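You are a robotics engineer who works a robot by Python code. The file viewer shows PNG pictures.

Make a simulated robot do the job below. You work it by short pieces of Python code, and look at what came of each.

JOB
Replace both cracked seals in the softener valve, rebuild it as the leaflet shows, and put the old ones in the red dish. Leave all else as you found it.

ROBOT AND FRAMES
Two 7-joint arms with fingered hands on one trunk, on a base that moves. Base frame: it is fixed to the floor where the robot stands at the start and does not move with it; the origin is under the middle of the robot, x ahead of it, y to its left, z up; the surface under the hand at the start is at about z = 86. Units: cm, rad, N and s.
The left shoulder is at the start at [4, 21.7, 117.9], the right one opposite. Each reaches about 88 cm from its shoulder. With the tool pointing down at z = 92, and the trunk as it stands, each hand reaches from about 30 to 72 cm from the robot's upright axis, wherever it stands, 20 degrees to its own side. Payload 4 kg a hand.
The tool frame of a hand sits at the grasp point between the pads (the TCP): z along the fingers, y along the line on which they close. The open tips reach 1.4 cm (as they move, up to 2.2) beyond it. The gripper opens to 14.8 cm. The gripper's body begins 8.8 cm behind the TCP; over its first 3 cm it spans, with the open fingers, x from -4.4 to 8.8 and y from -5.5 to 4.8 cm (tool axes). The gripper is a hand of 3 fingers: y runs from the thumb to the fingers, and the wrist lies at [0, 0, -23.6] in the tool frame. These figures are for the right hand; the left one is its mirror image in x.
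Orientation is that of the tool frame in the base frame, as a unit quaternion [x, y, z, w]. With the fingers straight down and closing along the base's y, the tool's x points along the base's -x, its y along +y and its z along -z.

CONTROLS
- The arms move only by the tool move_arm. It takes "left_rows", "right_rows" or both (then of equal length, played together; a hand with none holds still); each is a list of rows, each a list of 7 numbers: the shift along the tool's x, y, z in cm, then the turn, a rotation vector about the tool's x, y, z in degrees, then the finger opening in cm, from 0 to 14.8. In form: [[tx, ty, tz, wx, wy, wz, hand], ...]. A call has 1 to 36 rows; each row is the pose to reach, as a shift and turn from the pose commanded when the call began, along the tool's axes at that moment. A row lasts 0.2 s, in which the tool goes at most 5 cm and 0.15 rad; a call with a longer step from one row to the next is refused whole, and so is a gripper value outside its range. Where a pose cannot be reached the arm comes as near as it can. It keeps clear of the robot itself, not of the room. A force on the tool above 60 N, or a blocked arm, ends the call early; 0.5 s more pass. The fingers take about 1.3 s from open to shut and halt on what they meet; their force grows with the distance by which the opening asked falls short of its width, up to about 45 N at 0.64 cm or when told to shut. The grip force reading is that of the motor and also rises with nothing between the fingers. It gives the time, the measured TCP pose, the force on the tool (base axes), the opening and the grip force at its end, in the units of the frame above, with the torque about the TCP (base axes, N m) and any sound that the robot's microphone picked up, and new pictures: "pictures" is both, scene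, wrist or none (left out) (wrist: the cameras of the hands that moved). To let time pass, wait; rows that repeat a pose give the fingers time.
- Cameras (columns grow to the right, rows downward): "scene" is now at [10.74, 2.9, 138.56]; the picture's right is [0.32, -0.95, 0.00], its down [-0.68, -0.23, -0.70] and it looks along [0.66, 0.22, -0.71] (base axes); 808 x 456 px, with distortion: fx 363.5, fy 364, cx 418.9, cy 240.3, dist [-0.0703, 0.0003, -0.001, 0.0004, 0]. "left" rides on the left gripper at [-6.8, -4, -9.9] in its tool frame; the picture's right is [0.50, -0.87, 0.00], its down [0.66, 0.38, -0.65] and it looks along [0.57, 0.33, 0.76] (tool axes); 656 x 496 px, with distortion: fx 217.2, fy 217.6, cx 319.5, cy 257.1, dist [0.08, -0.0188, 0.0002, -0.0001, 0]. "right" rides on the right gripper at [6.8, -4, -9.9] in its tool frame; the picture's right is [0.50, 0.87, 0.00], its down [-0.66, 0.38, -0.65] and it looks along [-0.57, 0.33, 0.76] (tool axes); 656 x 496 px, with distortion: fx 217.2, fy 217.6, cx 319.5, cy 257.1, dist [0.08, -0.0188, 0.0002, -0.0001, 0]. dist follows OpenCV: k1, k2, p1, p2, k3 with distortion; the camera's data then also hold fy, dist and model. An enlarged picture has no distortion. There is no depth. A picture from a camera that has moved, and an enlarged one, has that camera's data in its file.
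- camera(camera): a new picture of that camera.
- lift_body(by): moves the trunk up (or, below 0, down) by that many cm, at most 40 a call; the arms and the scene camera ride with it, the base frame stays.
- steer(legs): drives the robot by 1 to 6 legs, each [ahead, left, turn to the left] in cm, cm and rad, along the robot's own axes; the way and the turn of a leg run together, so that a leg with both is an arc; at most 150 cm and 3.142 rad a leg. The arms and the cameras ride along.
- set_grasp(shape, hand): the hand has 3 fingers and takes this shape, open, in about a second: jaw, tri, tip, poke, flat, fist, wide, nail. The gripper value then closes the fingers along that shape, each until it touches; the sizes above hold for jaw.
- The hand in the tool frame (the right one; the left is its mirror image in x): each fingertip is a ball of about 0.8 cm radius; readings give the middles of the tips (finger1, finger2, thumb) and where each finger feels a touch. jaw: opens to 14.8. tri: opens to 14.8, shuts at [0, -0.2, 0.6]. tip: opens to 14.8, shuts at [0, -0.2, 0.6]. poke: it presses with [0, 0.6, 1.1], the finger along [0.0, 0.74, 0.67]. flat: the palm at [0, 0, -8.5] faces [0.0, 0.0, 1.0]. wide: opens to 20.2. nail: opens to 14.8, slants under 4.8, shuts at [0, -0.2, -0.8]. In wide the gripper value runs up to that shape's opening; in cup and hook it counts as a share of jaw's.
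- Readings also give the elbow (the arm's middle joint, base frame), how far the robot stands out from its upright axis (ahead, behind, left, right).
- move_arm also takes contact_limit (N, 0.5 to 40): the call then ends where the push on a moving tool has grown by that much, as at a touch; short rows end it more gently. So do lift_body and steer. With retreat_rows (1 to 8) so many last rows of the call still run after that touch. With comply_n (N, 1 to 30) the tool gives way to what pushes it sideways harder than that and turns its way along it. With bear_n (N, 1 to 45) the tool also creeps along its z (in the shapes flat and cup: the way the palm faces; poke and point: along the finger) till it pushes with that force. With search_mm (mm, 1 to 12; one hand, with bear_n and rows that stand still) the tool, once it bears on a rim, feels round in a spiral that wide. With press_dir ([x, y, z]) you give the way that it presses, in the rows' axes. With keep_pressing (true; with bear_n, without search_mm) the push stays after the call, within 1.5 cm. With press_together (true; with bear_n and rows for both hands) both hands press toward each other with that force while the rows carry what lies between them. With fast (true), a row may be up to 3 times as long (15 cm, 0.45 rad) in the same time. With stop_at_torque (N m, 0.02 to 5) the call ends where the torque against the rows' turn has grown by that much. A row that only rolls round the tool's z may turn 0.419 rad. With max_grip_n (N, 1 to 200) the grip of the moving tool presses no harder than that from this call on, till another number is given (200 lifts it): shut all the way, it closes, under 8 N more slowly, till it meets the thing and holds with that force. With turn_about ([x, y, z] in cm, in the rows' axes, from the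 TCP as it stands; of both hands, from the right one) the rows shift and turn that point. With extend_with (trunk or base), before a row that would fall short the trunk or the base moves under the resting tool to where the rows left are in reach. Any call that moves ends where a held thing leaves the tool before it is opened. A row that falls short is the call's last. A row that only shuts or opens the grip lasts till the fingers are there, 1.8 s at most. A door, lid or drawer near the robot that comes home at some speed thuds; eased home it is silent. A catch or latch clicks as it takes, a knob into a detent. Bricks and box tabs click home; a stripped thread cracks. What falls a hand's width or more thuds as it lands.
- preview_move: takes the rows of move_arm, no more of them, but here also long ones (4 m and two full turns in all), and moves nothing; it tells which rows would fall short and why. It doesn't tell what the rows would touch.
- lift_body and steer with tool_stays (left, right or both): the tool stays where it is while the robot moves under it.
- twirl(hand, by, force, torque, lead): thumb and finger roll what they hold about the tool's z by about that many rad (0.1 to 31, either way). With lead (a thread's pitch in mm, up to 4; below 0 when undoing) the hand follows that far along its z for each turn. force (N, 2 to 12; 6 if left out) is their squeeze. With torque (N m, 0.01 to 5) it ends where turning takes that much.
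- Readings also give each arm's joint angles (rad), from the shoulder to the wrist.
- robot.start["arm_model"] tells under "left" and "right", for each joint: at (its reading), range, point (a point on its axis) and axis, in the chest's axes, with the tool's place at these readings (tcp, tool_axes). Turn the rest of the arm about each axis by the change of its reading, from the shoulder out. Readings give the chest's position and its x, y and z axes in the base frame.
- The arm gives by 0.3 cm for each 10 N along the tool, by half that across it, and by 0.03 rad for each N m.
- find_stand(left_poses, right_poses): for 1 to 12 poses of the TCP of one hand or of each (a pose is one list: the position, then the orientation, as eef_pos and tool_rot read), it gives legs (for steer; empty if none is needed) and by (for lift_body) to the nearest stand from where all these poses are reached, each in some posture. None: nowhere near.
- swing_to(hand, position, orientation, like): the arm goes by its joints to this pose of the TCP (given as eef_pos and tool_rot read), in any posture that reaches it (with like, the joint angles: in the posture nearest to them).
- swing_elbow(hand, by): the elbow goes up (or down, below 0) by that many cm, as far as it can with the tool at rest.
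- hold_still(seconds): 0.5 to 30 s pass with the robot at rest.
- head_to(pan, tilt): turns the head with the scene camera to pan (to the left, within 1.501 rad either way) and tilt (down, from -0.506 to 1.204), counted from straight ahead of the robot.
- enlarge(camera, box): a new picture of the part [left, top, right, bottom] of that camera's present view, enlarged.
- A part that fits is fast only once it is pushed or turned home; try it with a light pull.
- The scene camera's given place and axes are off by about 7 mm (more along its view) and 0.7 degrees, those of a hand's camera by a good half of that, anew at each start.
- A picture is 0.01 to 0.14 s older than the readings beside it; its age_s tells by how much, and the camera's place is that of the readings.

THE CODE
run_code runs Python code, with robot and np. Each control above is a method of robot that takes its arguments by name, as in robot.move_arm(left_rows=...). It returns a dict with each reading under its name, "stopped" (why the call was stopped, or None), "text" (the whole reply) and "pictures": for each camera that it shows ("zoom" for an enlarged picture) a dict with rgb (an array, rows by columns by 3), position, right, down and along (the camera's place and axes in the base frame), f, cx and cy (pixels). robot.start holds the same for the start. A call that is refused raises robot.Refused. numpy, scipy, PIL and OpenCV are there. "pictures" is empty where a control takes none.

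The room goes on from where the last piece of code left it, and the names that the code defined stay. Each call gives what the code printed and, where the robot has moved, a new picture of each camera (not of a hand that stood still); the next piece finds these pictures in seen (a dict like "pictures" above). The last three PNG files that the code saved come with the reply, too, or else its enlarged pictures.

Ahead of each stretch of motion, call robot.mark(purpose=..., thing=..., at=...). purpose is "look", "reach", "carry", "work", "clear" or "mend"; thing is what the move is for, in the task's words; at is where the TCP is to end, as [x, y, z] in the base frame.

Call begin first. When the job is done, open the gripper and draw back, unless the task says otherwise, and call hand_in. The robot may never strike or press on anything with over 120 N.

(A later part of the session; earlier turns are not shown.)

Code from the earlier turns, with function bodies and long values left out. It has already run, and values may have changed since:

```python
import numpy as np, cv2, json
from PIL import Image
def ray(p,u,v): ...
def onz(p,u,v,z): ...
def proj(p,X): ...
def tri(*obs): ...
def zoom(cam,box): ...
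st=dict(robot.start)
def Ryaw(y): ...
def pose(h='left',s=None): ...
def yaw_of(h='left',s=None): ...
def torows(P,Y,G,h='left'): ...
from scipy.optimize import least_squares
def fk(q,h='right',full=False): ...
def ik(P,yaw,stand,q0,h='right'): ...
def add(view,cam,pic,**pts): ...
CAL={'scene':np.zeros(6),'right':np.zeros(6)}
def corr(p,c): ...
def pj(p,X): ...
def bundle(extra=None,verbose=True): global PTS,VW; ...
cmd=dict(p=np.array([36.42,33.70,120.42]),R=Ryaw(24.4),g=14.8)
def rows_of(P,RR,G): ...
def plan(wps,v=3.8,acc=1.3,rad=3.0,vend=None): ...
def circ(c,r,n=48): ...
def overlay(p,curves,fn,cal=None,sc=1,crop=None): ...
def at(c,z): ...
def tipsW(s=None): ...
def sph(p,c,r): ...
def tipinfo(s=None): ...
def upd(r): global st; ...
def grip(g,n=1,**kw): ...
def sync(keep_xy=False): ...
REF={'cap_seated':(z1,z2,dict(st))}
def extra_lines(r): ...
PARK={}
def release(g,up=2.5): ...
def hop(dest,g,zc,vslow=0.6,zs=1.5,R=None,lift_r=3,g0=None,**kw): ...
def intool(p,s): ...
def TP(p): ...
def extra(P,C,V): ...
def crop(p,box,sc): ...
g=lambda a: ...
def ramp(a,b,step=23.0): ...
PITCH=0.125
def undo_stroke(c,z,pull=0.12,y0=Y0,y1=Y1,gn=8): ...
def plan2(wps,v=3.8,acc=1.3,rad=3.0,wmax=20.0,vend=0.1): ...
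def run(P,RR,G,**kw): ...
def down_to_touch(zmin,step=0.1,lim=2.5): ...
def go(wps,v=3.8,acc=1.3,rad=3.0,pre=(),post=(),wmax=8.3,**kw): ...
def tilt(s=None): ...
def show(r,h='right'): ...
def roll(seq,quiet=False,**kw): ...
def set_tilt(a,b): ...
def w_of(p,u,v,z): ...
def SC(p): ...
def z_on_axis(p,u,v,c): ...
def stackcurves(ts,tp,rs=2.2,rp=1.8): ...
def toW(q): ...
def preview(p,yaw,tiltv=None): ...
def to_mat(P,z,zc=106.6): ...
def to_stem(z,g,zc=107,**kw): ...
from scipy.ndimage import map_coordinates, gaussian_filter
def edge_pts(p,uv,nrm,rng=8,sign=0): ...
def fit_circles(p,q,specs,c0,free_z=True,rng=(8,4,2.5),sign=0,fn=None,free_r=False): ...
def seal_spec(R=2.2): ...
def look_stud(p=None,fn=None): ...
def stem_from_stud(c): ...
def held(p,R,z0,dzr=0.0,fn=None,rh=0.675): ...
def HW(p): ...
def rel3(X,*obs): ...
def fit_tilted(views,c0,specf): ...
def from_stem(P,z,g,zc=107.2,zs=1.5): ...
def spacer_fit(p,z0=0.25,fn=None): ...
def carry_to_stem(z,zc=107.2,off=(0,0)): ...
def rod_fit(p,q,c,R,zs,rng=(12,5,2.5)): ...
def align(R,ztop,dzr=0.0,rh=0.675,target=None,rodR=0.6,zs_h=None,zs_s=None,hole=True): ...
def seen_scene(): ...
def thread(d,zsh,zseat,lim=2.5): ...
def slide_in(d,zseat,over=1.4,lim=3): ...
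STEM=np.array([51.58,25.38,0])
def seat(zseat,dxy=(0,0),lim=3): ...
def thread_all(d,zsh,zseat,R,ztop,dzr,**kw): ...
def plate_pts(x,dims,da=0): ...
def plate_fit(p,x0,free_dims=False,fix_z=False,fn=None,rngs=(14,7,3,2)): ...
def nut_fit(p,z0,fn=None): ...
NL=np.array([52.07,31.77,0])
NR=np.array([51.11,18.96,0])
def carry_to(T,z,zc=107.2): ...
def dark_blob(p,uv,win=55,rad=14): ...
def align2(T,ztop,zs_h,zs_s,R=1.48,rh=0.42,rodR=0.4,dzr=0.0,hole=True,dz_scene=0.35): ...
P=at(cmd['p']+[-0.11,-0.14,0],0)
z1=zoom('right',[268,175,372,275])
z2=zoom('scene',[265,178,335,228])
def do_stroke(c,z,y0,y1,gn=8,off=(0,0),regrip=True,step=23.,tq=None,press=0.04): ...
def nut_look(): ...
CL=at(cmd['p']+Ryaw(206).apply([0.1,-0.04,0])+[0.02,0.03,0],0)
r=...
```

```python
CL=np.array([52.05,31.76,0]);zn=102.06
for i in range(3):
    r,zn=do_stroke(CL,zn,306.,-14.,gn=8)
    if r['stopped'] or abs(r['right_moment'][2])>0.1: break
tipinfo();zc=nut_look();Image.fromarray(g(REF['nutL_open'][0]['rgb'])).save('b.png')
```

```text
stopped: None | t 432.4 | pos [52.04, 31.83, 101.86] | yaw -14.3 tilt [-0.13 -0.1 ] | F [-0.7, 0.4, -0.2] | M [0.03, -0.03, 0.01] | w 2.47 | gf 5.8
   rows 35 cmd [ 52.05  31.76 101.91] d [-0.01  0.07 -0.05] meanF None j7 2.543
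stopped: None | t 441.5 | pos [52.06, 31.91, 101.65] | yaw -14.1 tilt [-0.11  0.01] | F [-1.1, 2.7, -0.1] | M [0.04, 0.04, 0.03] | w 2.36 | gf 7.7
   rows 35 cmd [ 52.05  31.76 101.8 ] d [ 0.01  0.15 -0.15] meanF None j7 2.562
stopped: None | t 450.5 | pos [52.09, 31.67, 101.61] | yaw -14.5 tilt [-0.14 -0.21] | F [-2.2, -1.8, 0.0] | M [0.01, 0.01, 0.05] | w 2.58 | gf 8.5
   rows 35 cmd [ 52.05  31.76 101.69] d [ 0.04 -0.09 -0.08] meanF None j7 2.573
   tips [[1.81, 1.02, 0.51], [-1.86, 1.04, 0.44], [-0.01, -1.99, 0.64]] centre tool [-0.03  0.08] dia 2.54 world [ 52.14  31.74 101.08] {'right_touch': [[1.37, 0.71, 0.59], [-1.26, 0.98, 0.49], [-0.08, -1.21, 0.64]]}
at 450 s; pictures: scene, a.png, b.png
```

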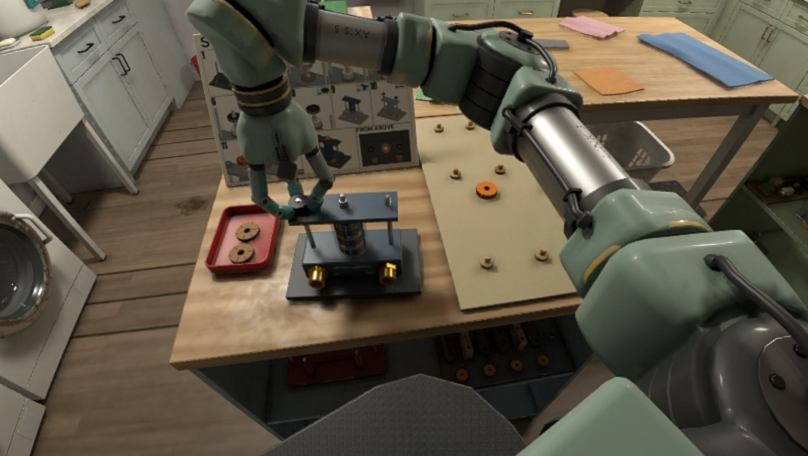

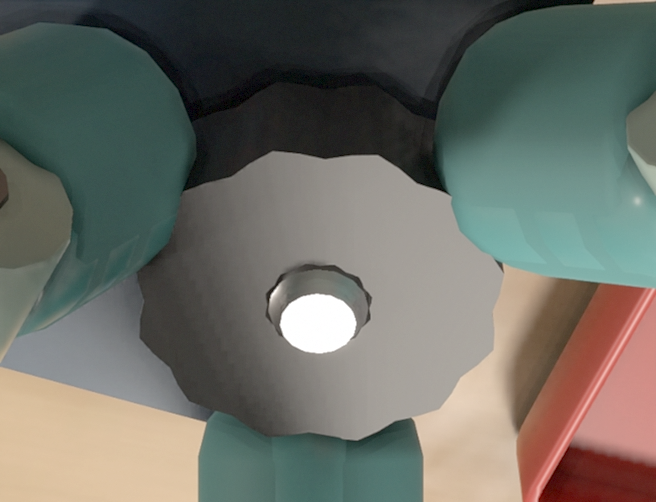

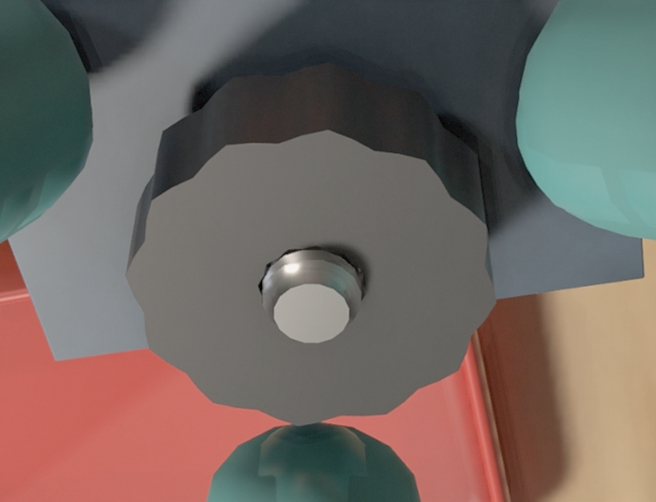

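```python
r,zn=do_stroke(CL,101.78,306.,-14.,gn=14,step=12.,tq=0.15,press=0.0)
print(cmd['yaw']);tipinfo();zc=nut_look()
```

```text
stopped: None | t 462.2 | pos [51.98, 31.7, 101.58] | yaw -14.6 tilt [-0.13 -0.1 ] | F [0.2, -2.4, 0.8] | M [-0.03, 0.0, 0.07] | w 2.59 | gf 13.8
   rows 28 cmd [ 52.05  31.76 101.67] d [-0.07 -0.06 -0.09] meanF None j7 2.576
-14.0
   tips [[1.81, 1.02, 0.51], [-1.68, 1.01, 0.51], [0.03, -1.87, 0.53]] centre tool [0.07 0.1 ] dia 2.34 world [ 51.94  31.81 101.06] {'right_touch': [[1.21, 0.81, 0.48], [-1.2, 0.97, 0.47], [0.03, -1.28, 0.49]]}
at 462 s; pictures: scene, a.png
```

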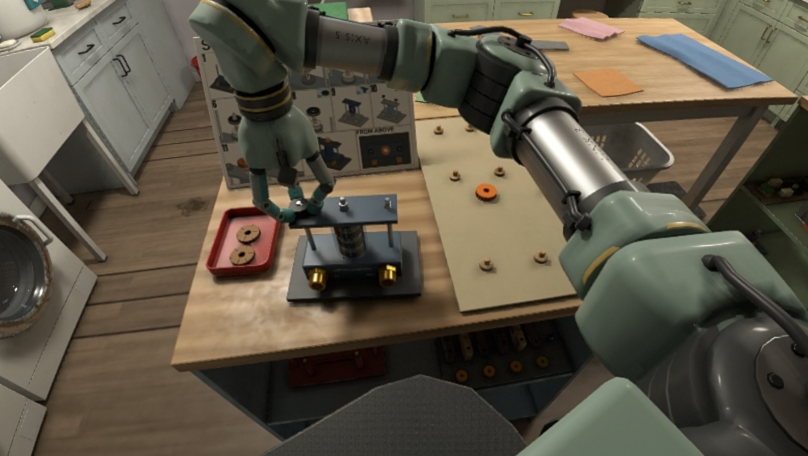

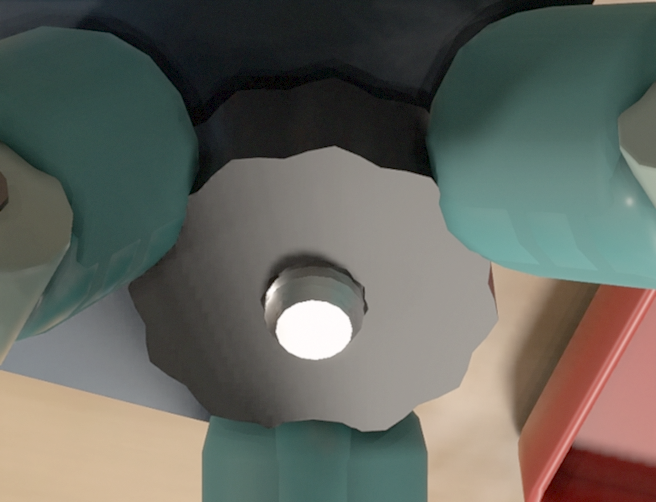

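```python
def tighten(dy,tq,gn=14,step=4.):
    y0=cmd['yaw'];n=int(np.ceil(dy/step));seq=[(cmd['p'],y0-dy*(i+1)/n,0) for i in range(n)];seq+=[seq[-1]]*min(2,36-n)
    r=roll(seq,stop_at_torque=tq,max_grip_n=gn)
    if r['stopped']:
        ym=yaw_of('right')[2];ym+=360*np.round(((y0-dy/2)-ym)/360);cmd.update(yaw=float(ym),R=Ryaw(ym))
    return r
r=tighten(20,0.15);print(cmd['yaw']);tipinfo();zc=nut_look()
```

```text
stopped: None | t 463.6 | pos [51.95, 31.71, 101.59] | yaw -34.1 tilt [-0.18 -0.19] | F [-2.1, -2.2, 0.3] | M [-0.02, -0.01, 0.02] | w 2.59 | gf 13.8
   rows 7 cmd [ 52.05  31.76 101.67] d [-0.1  -0.05 -0.08] meanF [-2.24, -2.15, -0.67] j7 2.871
-34.0
   tips [[1.7, 0.99, 0.57], [-1.68, 1.01, 0.51], [0.03, -1.87, 0.53]] centre tool [0.   0.06] dia 2.27 world [ 51.98  31.76 101.05] {'right_touch': [[1.24, 0.94, 0.47], [-1.38, 0.81, 0.5], [0.0, -1.31, 0.54]]}
at 464 s; pictures: scene, right, a.png
```

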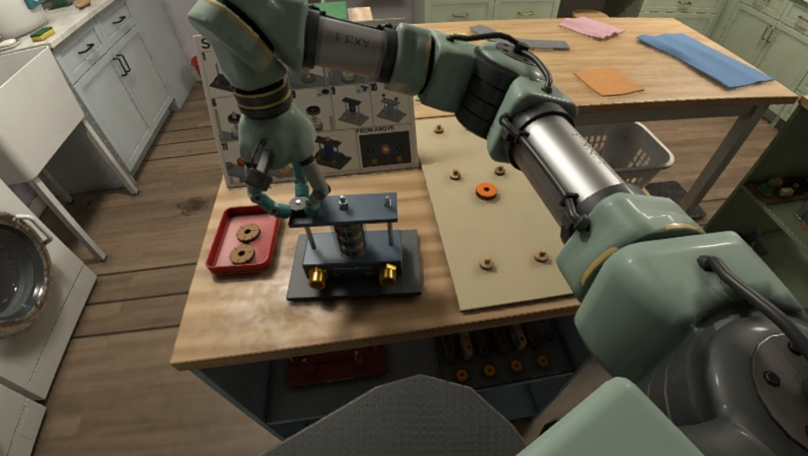

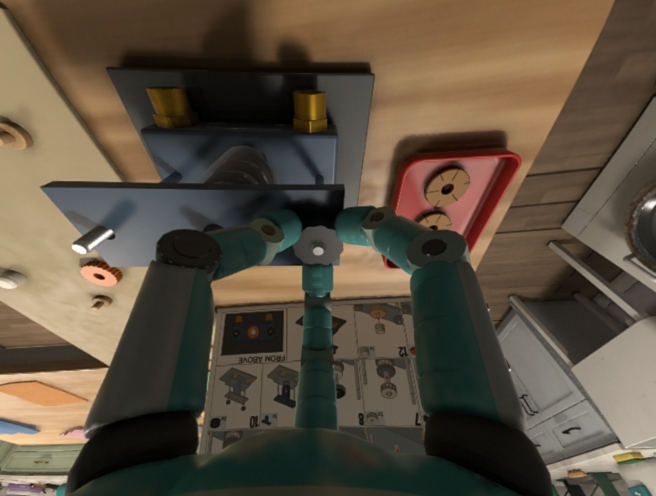

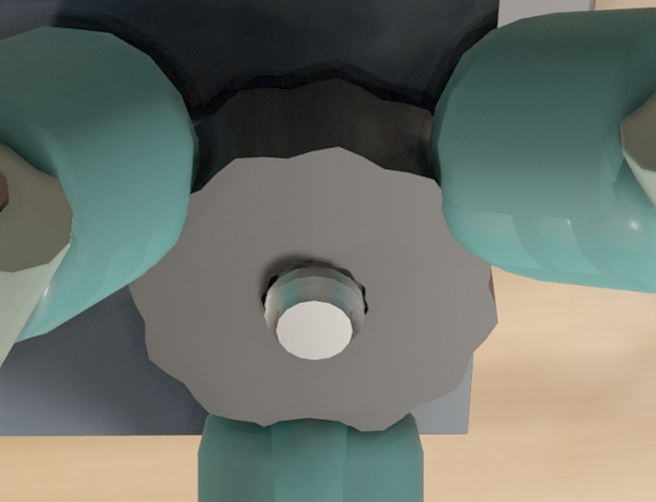

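```python
CL=np.array([52.02,31.73,0])
r,zn=do_stroke(CL,101.72,176.,-24.,gn=14,step=7.,tq=0.15,press=0.0)
print(cmd['yaw']);tipinfo();zc=nut_look()
```

```text
stopped: stopped in row 23 (right hand): the torq | t 475.0 | pos [52.06, 31.73, 101.52] | yaw 30.9 tilt [-0.05 -0.25] | F [0.6, 2.1, -0.3] | M [0.01, -0.01, 0.12] | w 2.66 | gf 14.1
   rows 30 cmd [ 52.02  31.73 101.65] d [ 0.04  0.   -0.13] meanF None j7 1.885
   >> ['stopped in row 23 (right hand): the torque grew by the amount asked; the commanded pose is now the measured one']
30.851888824825203
   tips [[1.7, 0.99, 0.57], [-1.72, 0.91, 0.48], [-0.02, -1.99, 0.49]] centre tool [ 0.01 -0.02] dia 2.34 world [ 52.06  31.7  101.01] {'right_touch': [[1.25, 0.58, 0.45], [-1.2, 0.73, 0.51], [0.08, -1.54, 0.54]]}
at 475 s; pictures: scene, right, a.png
```

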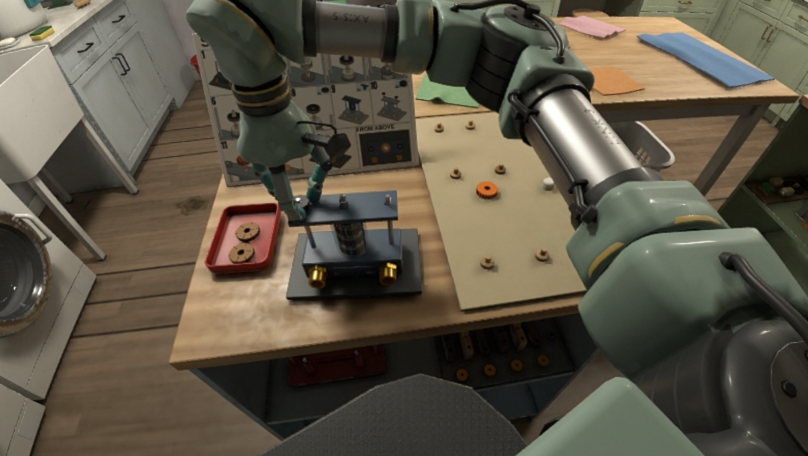

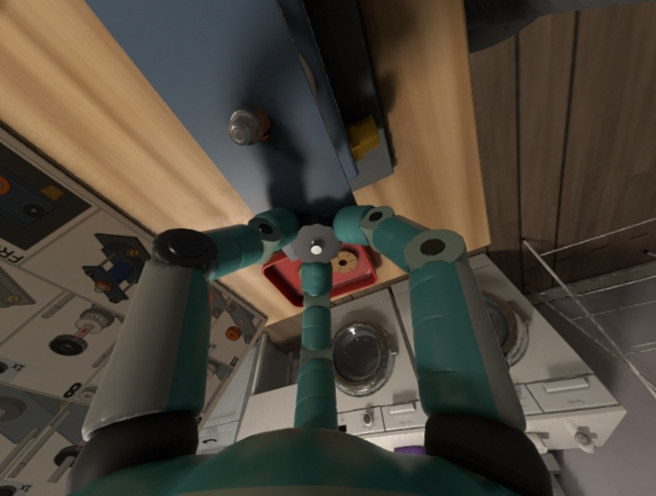

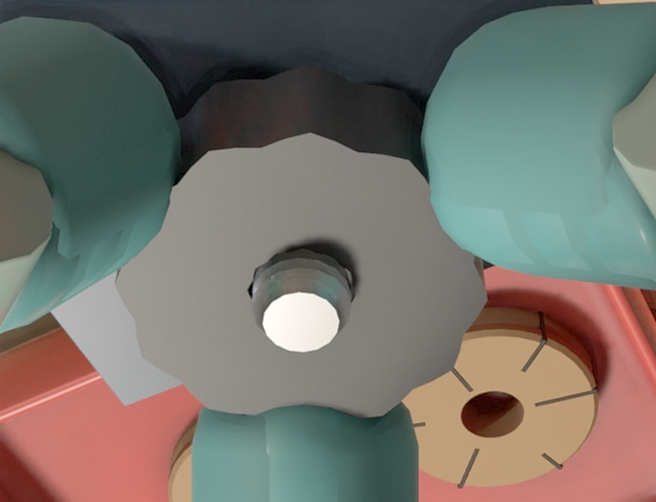

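```python
zc0=zc;sync()
r=tighten(24,0.08,gn=16,step=2.);print(cmd['yaw']);tipinfo();zc=nut_look()
Image.fromarray(g(np.hstack([zc0['rgb'],zc['rgb']]))).save('a.png')
```

```text
stopped: stopped in row 4 (right hand): the torqu | t 476.7 | pos [52.08, 31.72, 101.51] | yaw 24.3 tilt [-0.06 -0.25] | F [2.1, 2.6, 0.1] | M [-0.01, 0.0, 0.16] | w 2.69 | gf 16.0
   rows 14 cmd [ 52.06  31.73 101.52] d [ 0.02 -0.01 -0.01] meanF None j7 1.99
   >> ['stopped in row 4 (right hand): the torque grew by the amount asked; the commanded pose is now the measured one']
24.349461477824835
   tips [[1.79, 0.85, 0.53], [-1.61, 0.98, 0.52], [-0.02, -1.99, 0.49]] centre tool [ 0.05 -0.04] dia 2.3 world [ 52.05  31.66 101.  ] {'right_touch': [[1.41, 0.53, 0.53], [-1.21, 0.77, 0.53], [0.13, -1.5, 0.55]]}
at 477 s; pictures: scene, right, a.png
```

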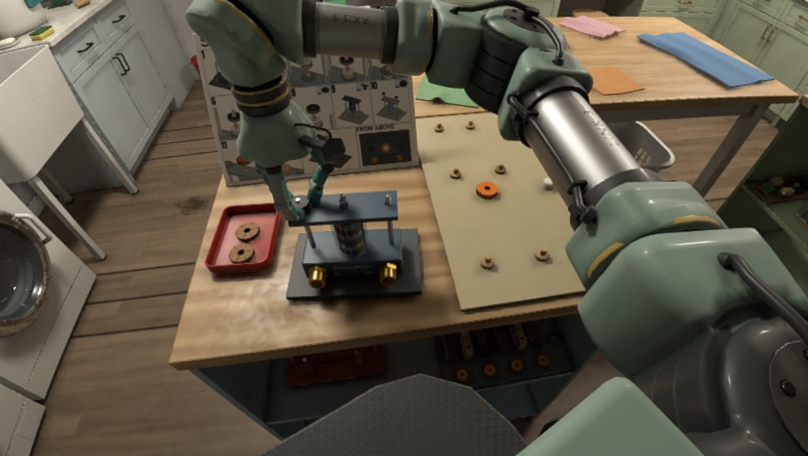

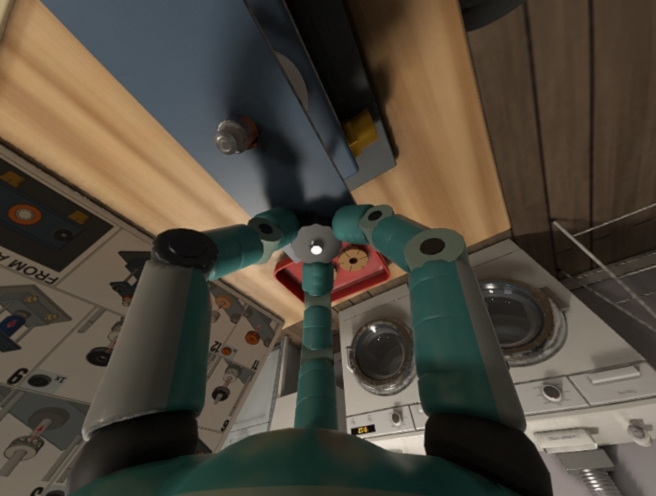

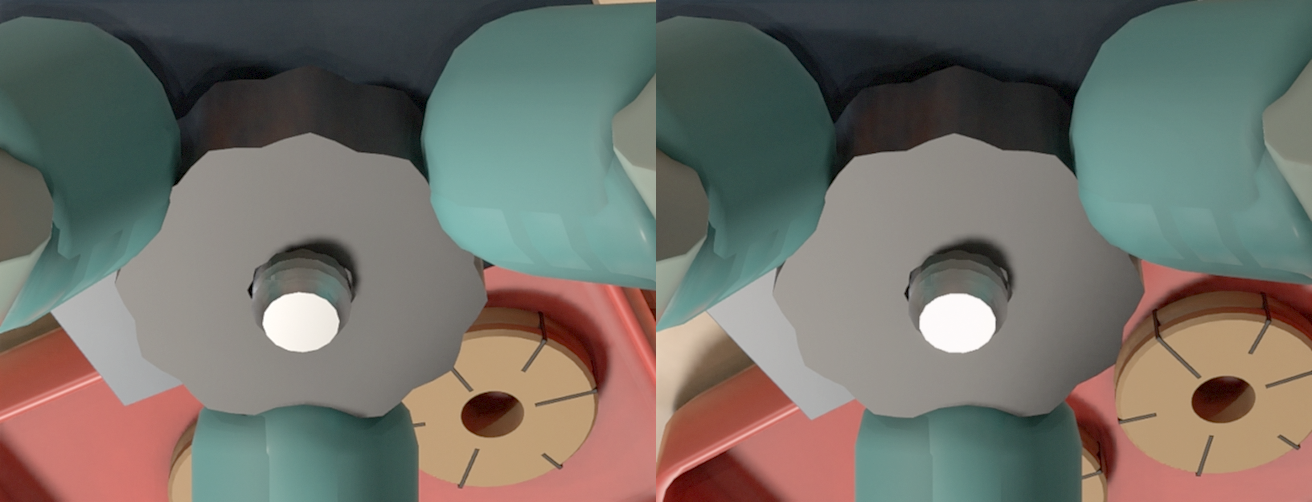

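```python
sync();set_tilt(-0.06,-0.22)
robot.mark(purpose="clear",thing="left nut",at=list(at(cmd['p'],105)))
r=go([dict(p=at(cmd['p'],104.6),v=2.0)],pre=[3.9],quiet=True)
PN=PARK['nutR']*[1,1,0]
robot.mark(purpose="reach",thing="right nut",at=list(at(PN,88.4)))
r=go([dict(p=at(cmd['p']+[0,-2,0],107.5),r=2.5,yaw=36),dict(p=(54,6,107),yaw=116,r=5),dict(p=at(PN,97),yaw=194,g=4.2,r=5),dict(p=at(PN,90.2),yaw=206,r=0),dict(p=at(PN,88.75),v=0.5)])
za=zoom('right',[235,160,405,320]);z2=zoom('scene',[280,175,410,265]);Image.fromarray(z2['rgb']).save('b.png')
c,k,e=nut_fit(za,st['right_eef_pos'][2]-87.95,'a.png');print(c,e)
```

```text
stopped: None | t 485.6 | pos [58.48, -19.2, 88.61] | yaw -154.0 tilt [-0.34 -0.08] | F [0.4, 0.6, 0.7] | M [-0.01, -0.01, 0.02] | w 4.25 | gf 0.0
   rows 30 cmd [ 58.41 -19.2   88.75] d [ 0.07  0.   -0.14] meanF None j7 -2.058
[-0.23  0.33  0.66] 1.1943239676658333
at 486 s; pictures: scene, right, b.png, a.png
```

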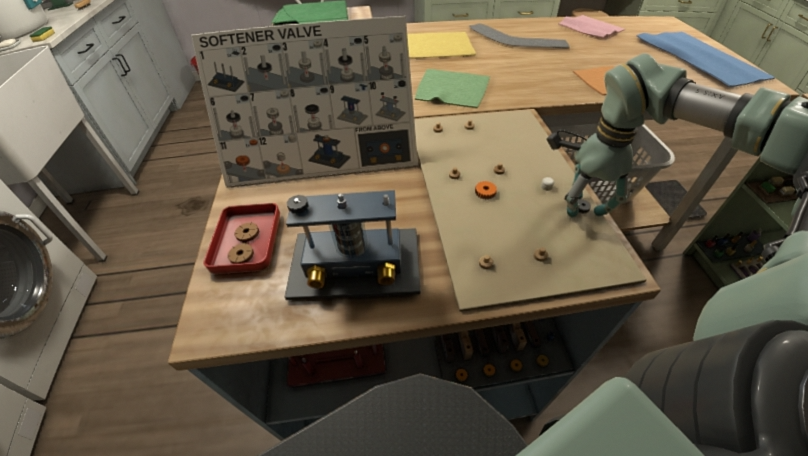

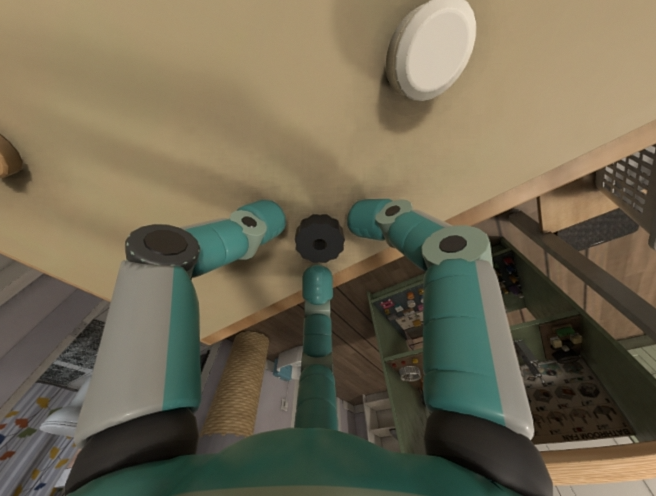

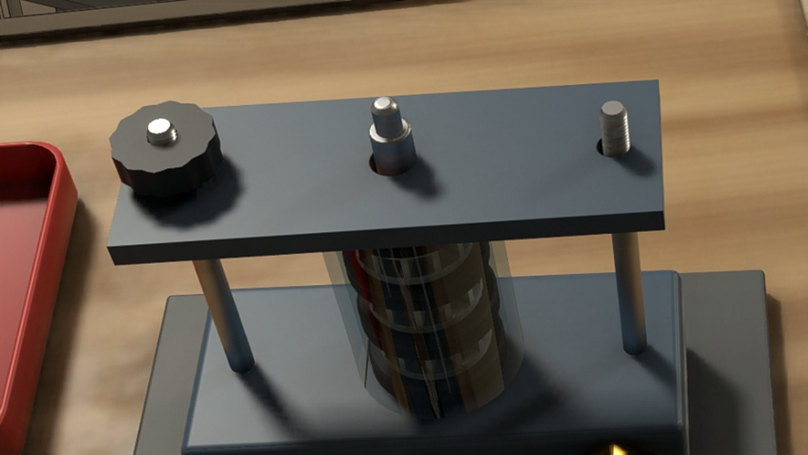

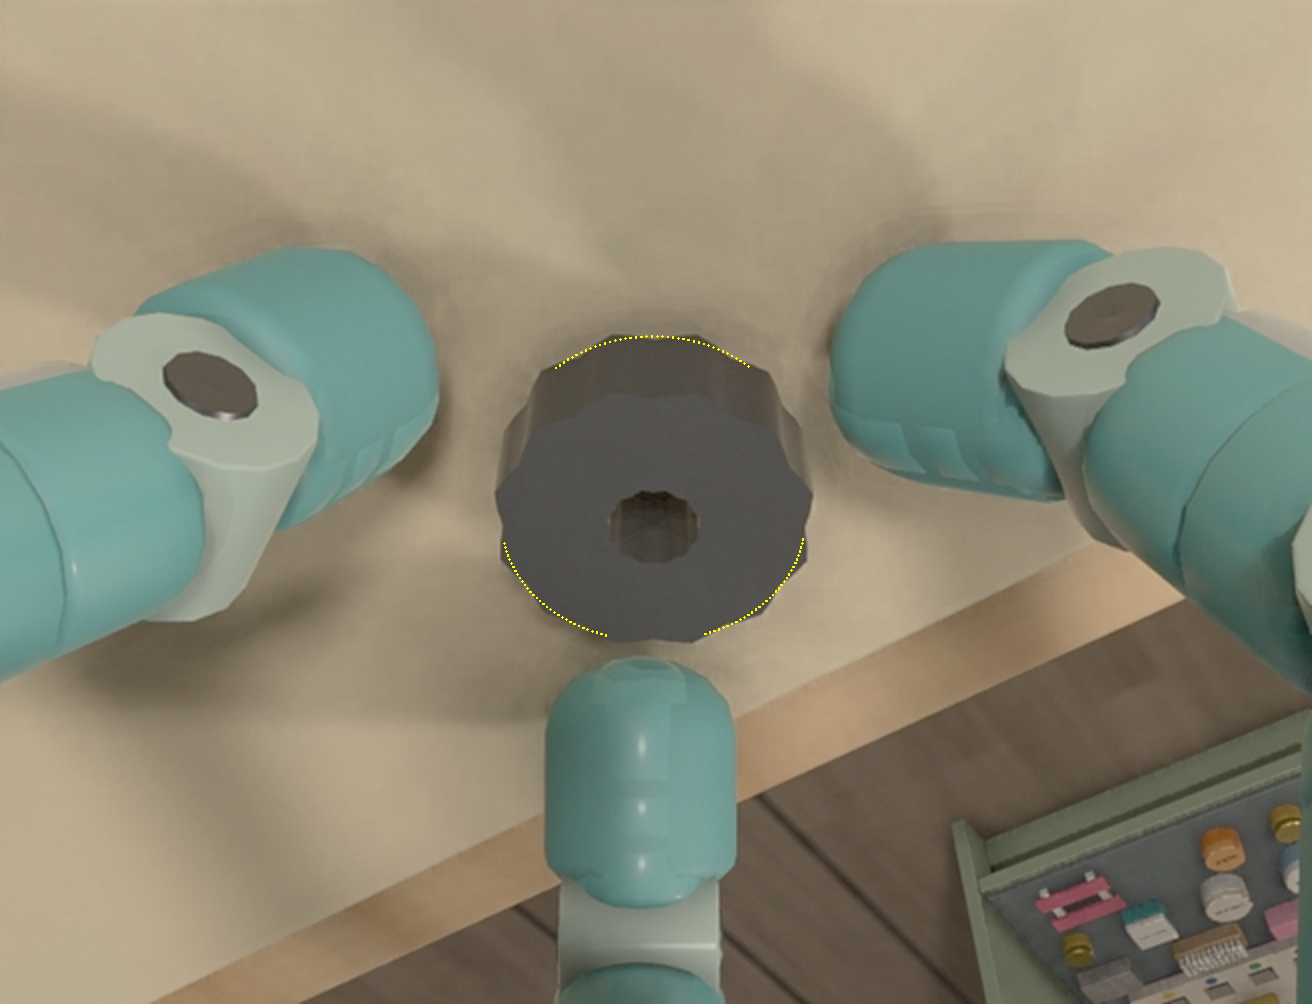

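```python
q=SC(z2)
sR=z_on_axis(q,613,107,NR);hR=z_on_axis(q,613.5,147,NR);sS=z_on_axis(q,383,103,STEM);hS=z_on_axis(q,392,163,STEM);sL=z_on_axis(q,160,125,NL)
print('now: stud R top - plate',sR[2]-hR[2],'stem top - plate',sS[2]-hS[2])
po=REF['housing_seated'][1];qo=SC(po)
print('before: ',z_on_axis(qo,599,154,NR)[2]-z_on_axis(qo,601,194,NR)[2],z_on_axis(qo,395,149,STEM)[2]-z_on_axis(qo,403,202,STEM)[2])
zz=zoom('scene',[360,182,410,222]);Image.fromarray(g(zz['rgb'])).save('a.png')
zz2=zoom('scene',[275,185,330,228]);Image.fromarray(g(zz2['rgb'])).save('b.png')
zz3=zoom('scene',[322,225,378,267]);Image.fromarray(g(zz3['rgb'])).save('c.png')
```

```text
now: stud R top - plate 1.5563119413332913 stem top - plate 2.311044295523601
before:  1.7719551256000443 2.308541231970338
at 486 s; pictures: a.png, b.png, c.png
```

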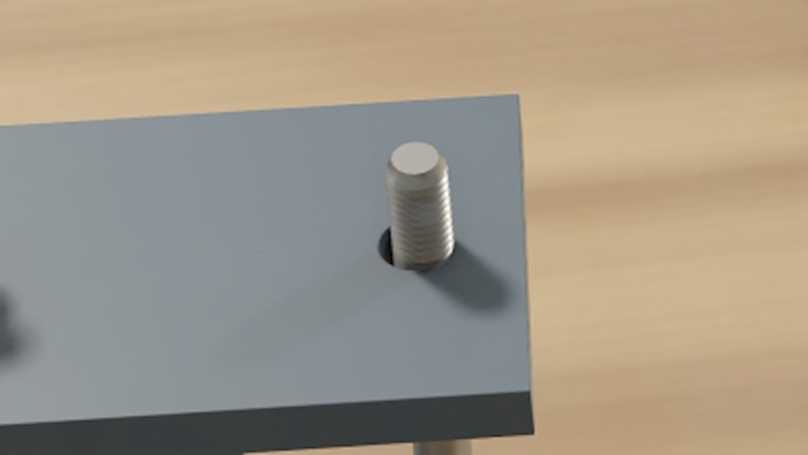

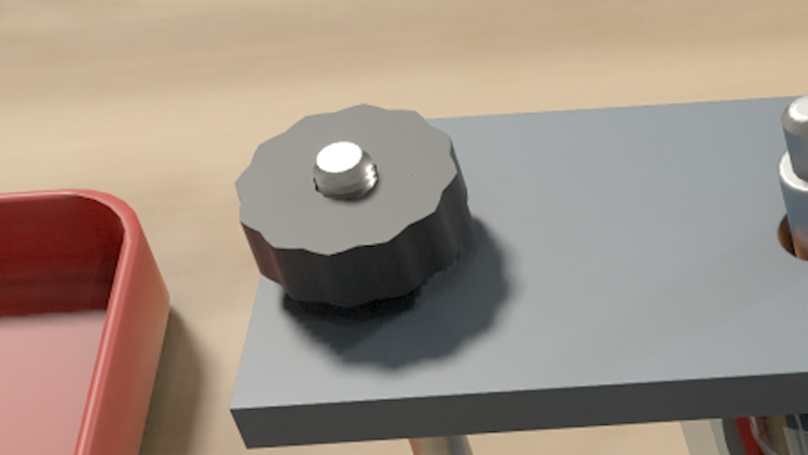

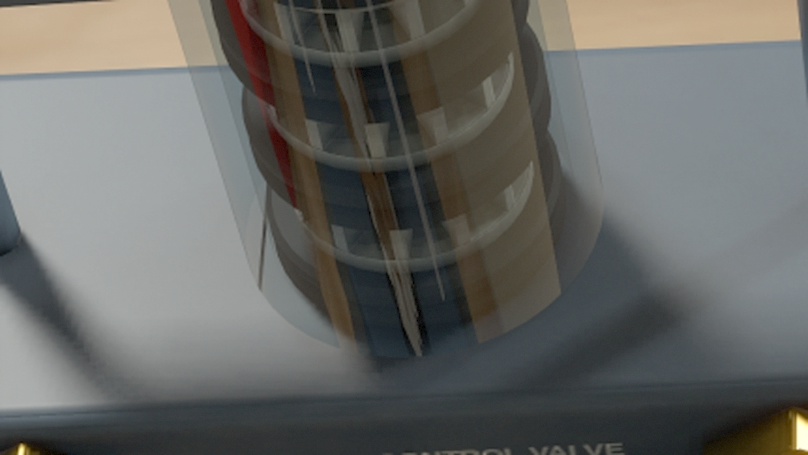

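```python
p=cmd['p']+Ryaw(206).apply([-0.15,0.22,0])+[0,0,-0.27]
r=run([(cmd['p']+p)/2,p,p,p],None,[4.0,3.7,0,0],max_grip_n=10);tipinfo()
if 2.0<r['right_grip_width']<3.1 and r['right_grip_force']>3:
    robot.mark(purpose="carry",thing="right nut",at=list(at(NR,102.1)))
    r=carry_to(NR+[-0.03,-0.03,0],104.3);tipinfo()
    d=align2(NR,0.3,np.linspace(100.25,100.5,8),np.linspace(100.5,101.3,12))
```

```text
stopped: None | t 487.3 | pos [58.22, -19.49, 88.33] | yaw -154.0 tilt [-0.34 -0.08] | F [-0.1, -0.6, 0.3] | M [0.0, -0.01, 0.0] | w 2.46 | gf 10.0
   rows 4 cmd [ 58.37 -19.46  88.48] d [-0.15 -0.03 -0.15] meanF [-0.18, 0.27, 0.42] j7 -2.063
   tips [[1.69, 1.08, 0.52], [-1.62, 0.98, 0.47], [0.09, -2.03, 0.56]] centre tool [ 0.07 -0.05] dia 2.36 world [ 58.26 -19.41  87.81] {'right_touch': [[1.38, 0.6, 0.59], [-1.1, 0.76, 0.57], [0.05, -1.47, 0.57]]}
stopped: None | t 493.0 | pos [50.96, 18.96, 104.23] | yaw -154.0 tilt [-0.03  0.11] | F [-0.1, -0.2, -0.5] | M [0.0, 0.03, 0.0] | w 2.48 | gf 10.2
   rows 23 cmd [ 51.08  18.93 104.3 ] d [-0.12  0.03 -0.07] meanF None j7 -1.162
   tips [[1.7, 0.96, 0.58], [-1.67, 0.94, 0.55], [0.02, -2.14, 0.57]] centre tool [ 0.02 -0.14] dia 2.41 world [ 50.92  19.09 103.66] {'right_touch': [[1.48, 0.59, 0.58], [-1.1, 0.7, 0.53], [0.07, -1.48, 0.55]]}
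   right lateral 0.123 fit 0.14 1.01 0.69 1.045 full [0.23 0.1 ]
   scene lateral -0.198 fit 0.18 0.99 0.51 0.978 full [-0.5  -0.19]
   rod - hole [ 0.01 -0.2 ]
at 493 s; pictures: scene, right, a.png
```

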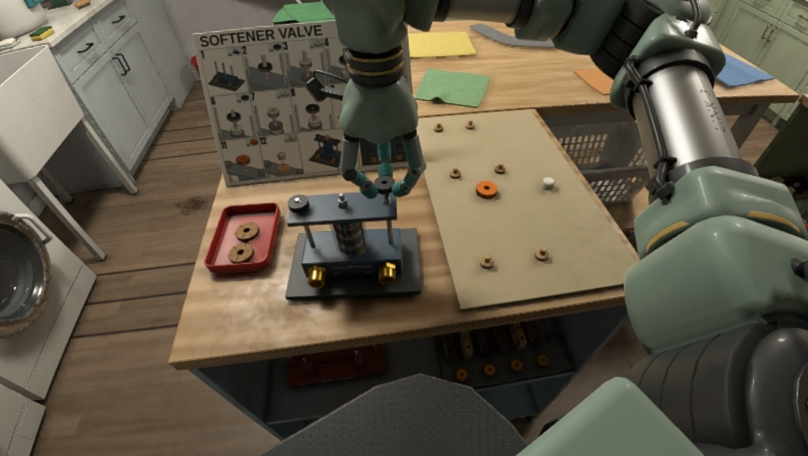

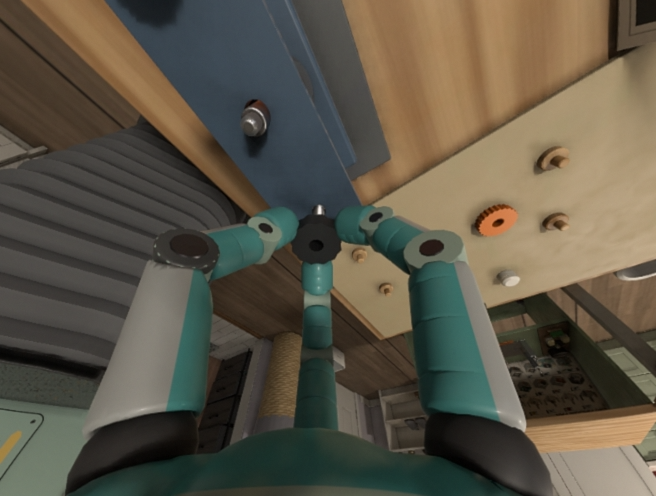

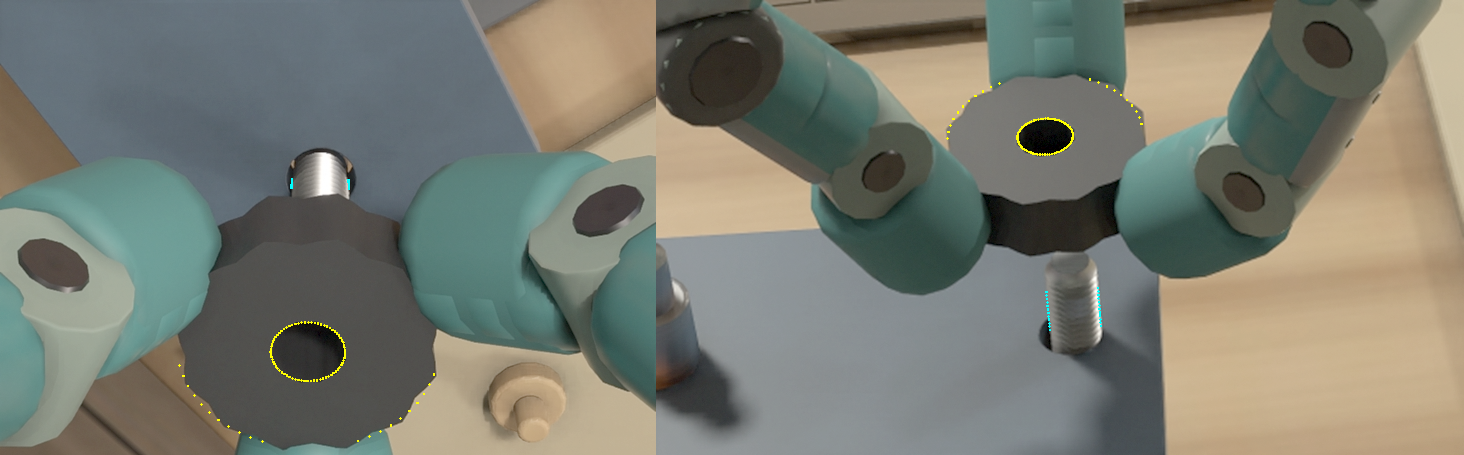

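```python
P=at(cmd['p']+[0.04,-0.18,0],0)
r=go([dict(p=at(P,104.0),v=0.15,r=0.1),dict(p=at(P,102.9),v=0.17,r=0),dict(p=at(P,101.8),v=0.18)],contact_limit=2.5)
if r['stopped']: sync(True)
tipinfo()
z1=zoom('right',[268,175,372,275]);Image.fromarray(g(z1['rgb'])).save('a.png');z2=zoom('scene',[352,175,422,225]);Image.fromarray(g(z2['rgb'])).save('b.png')
```

```text
stopped: stopped in row 15 (right hand): the forc | t 496.6 | pos [51.1, 18.87, 101.97] | yaw -154.0 tilt [-0.03  0.11] | F [0.8, 1.3, -1.1] | M [0.0, 0.0, 0.01] | w 2.44 | gf 9.8
   rows 15 cmd [ 51.12  18.75 101.8 ] d [-0.02  0.12  0.17] meanF None j7 -1.134
   >> ["stopped in row 15 (right hand): the force on the tool changed by as much as was asked; the commanded pose now lies on the row's line, as far along as the tool got"]
   tips [[1.7, 0.96, 0.58], [-1.67, 0.94, 0.55], [0.02, -2.14, 0.57]] centre tool [ 0.02 -0.14] dia 2.41 world [ 51.06  19.   101.4 ] {'right_touch': [[1.42, 0.58, 0.56], [-1.13, 0.7, 0.52], [0.16, -1.57, 0.58]]}
at 497 s; pictures: scene, right, a.png, b.png
```

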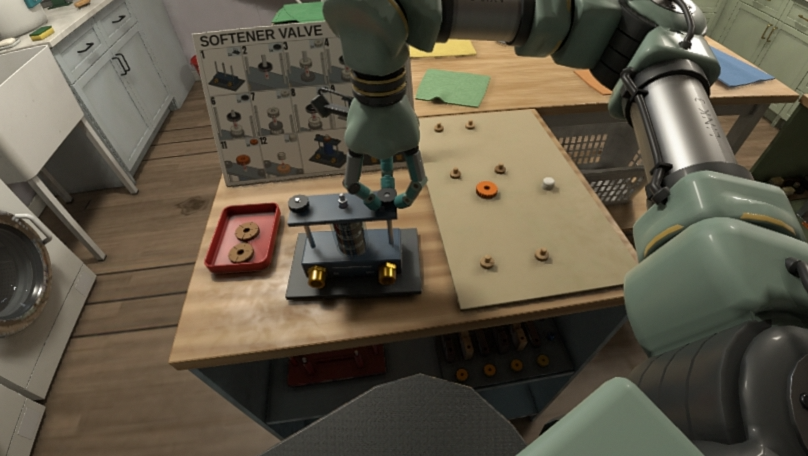

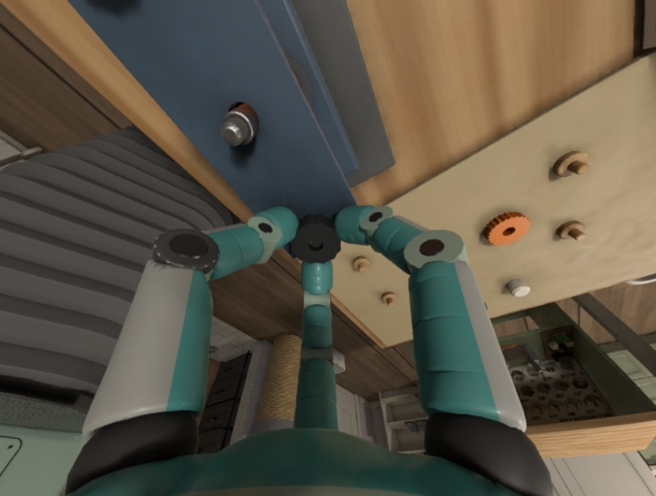

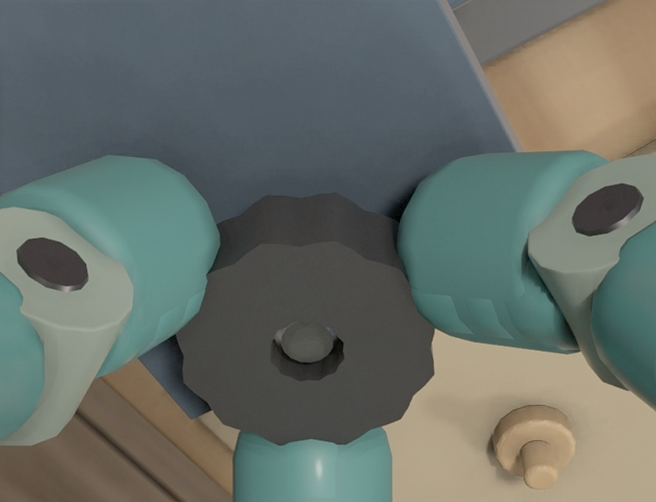

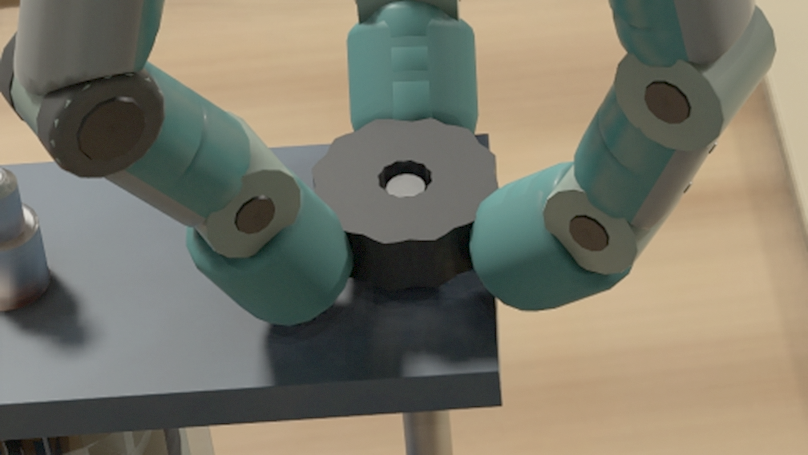

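```python
off=(0.02,-0.13)
CR=at(cmd['p']+Ryaw(206).apply([*off,0])+[0.01,0.03,0],0);print(CR)
robot.mark(purpose="work",thing="right nut",at=list(at(CR,101.9)))
r,zn=do_stroke(CR,cmd['p'][2],206.,-30.,gn=9,off=off,regrip=False);tipinfo();zc=nut_look();ZNR=zn
robot.mark(purpose="mend",thing="left nut",at=list(at(CL,101.65)))
CL=np.array([52.05,31.72,0])
r=go([dict(p=at(cmd['p'],106.0),r=2.5),dict(p=at(CL,106.0),r=2.5,yaw=-14),dict(p=at(CL,102.8),r=0,v=1.6),dict(p=at(CL,101.68),v=0.4)],pre=[3.9],v=3.0)
zl0=zoom('right',[285,205,355,275]);Image.fromarray(g(zl0['rgb'])).save('b.png')
```

```text
[51.09 18.91  0.  ]
stopped: None | t 499.4 | pos [51.08, 18.95, 101.97] | yaw -30.3 tilt [0.03 0.11] | F [3.6, 0.2, 0.7] | M [-0.02, -0.03, 0.07] | w 2.41 | gf 9.3
   rows 13 cmd [ 51.17  19.01 101.85] d [-0.09 -0.06  0.12] meanF None j7 2.724
   tips [[1.7, 0.96, 0.58], [-1.74, 1.09, 0.57], [-0.04, -1.97, 0.63]] centre tool [-0.06  0.02] dia 2.38 world [ 51.14  18.94 101.38] {'right_touch': [[1.33, 0.69, 0.6], [-1.24, 0.76, 0.62], [0.16, -1.46, 0.53]]}
stopped: None | t 503.2 | pos [52.06, 31.77, 101.74] | yaw -14.1 tilt [-0.01 -0.11] | F [0.1, 0.4, -0.2] | M [0.0, -0.03, 0.02] | w 3.77 | gf 0.1
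   rows 13 cmd [ 52.05  31.72 101.68] d [0.01 0.05 0.06] meanF None j7 2.553
at 503 s; pictures: scene, right, a.png, b.png
```

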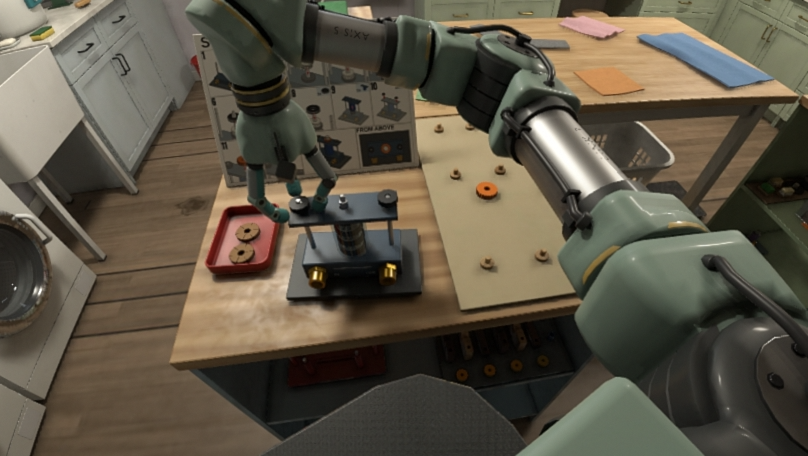

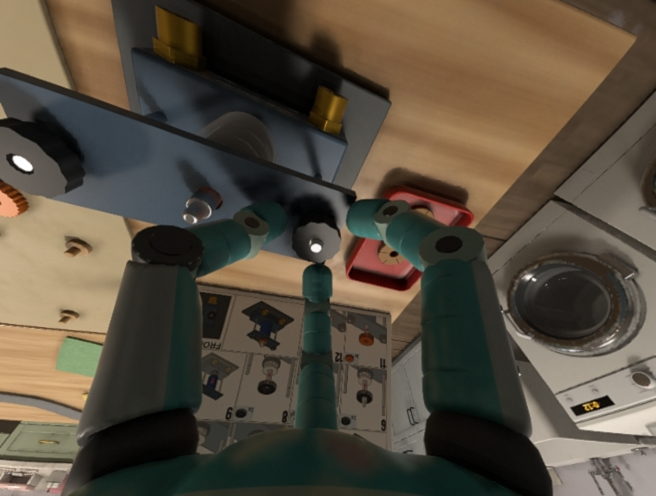

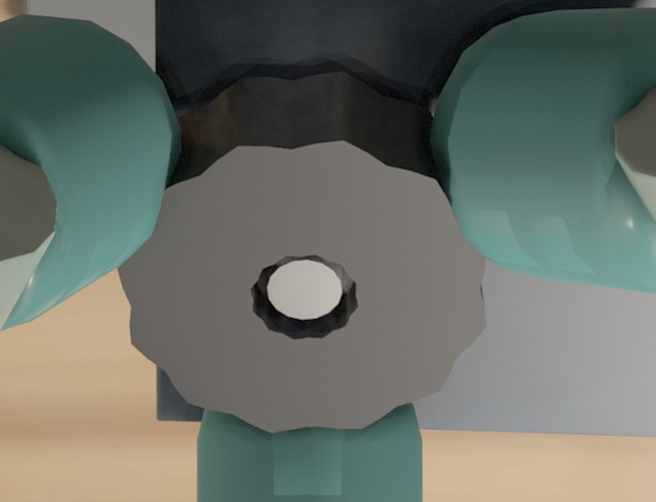

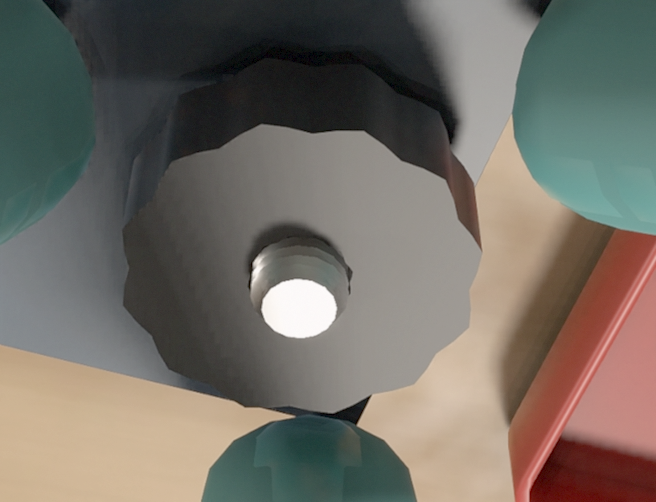

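```python
def protrusion(p,stud_uv,zs=-0.1,fn=None,skip=None):
    q=TP(p);s0=onz(q,*stud_uv,zs)
    cs,k,e=fit_circles(p,q,[(0.3,0,np.arange(0,360,7.5))],s0,free_z=False,free_r=True,rng=(6,4,3))
    def P(x,da=0):
        a=np.radians(np.arange(0,360,2.5))+da;ph=((a-x[3])/(np.pi/6))%1
        rr=x[4]-x[5]*np.sin(np.pi*ph)
        return np.c_[x[0]+rr*np.cos(a),x[1]+rr*np.sin(a),x[2]+0*a]
    best=None
    for ph0 in np.radians([0,10,20]):
        x=np.array([cs[0],cs[1],zs+0.35,ph0,1.56,0.08])
        for rg in (12,6,3):
            uv=pj(q,P(x));c2=pj(q,x[:3]);n=uv-c2;n/=np.linalg.norm(n,axis=1)[:,None];e_,w=edge_pts(p,uv,n,rg)
            f=lambda y:np.r_[((pj(q,P(y))-e_)*n).sum(1),(y[:2]-cs[:2])*3000]
            s=least_squares(f,x,loss='cauchy',f_scale=0.7);x=s.x
        if best is None or s.cost<best[0]: best=(s.cost,x)
    x=best[1]
    if fn:
        pg=dict(p);pg.update({a:q[a] for a in ('position','right','down','along')});pg['rgb']=g(p['rgb']);overlay(pg,[P(x),circ(cs,0.3*k)],fn,None,1)
    print('   protrusion',round(x[2]-zs,3),'R',x[4:],'cost',round(best[0],1),'k',round(k,3));return x[2]-zs
protrusion(REF['nutL_open'][0],(311.5,313),-0.2,'a.png');protrusion(zl0,(299,308),-0.1,'b.png')
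protrusion(REF['nutR_open'][0],(315,276),-0.25)
```

```text
protrusion 0.322 R [ 1.41 -0.09] cost 29.7 k 1.013
   protrusion 0.398 R [1.52 0.09] cost 29.3 k 1.018
   protrusion 0.313 R [1.53 0.1 ] cost 15.9 k 1.027
at 503 s; pictures: a.png, b.png
```

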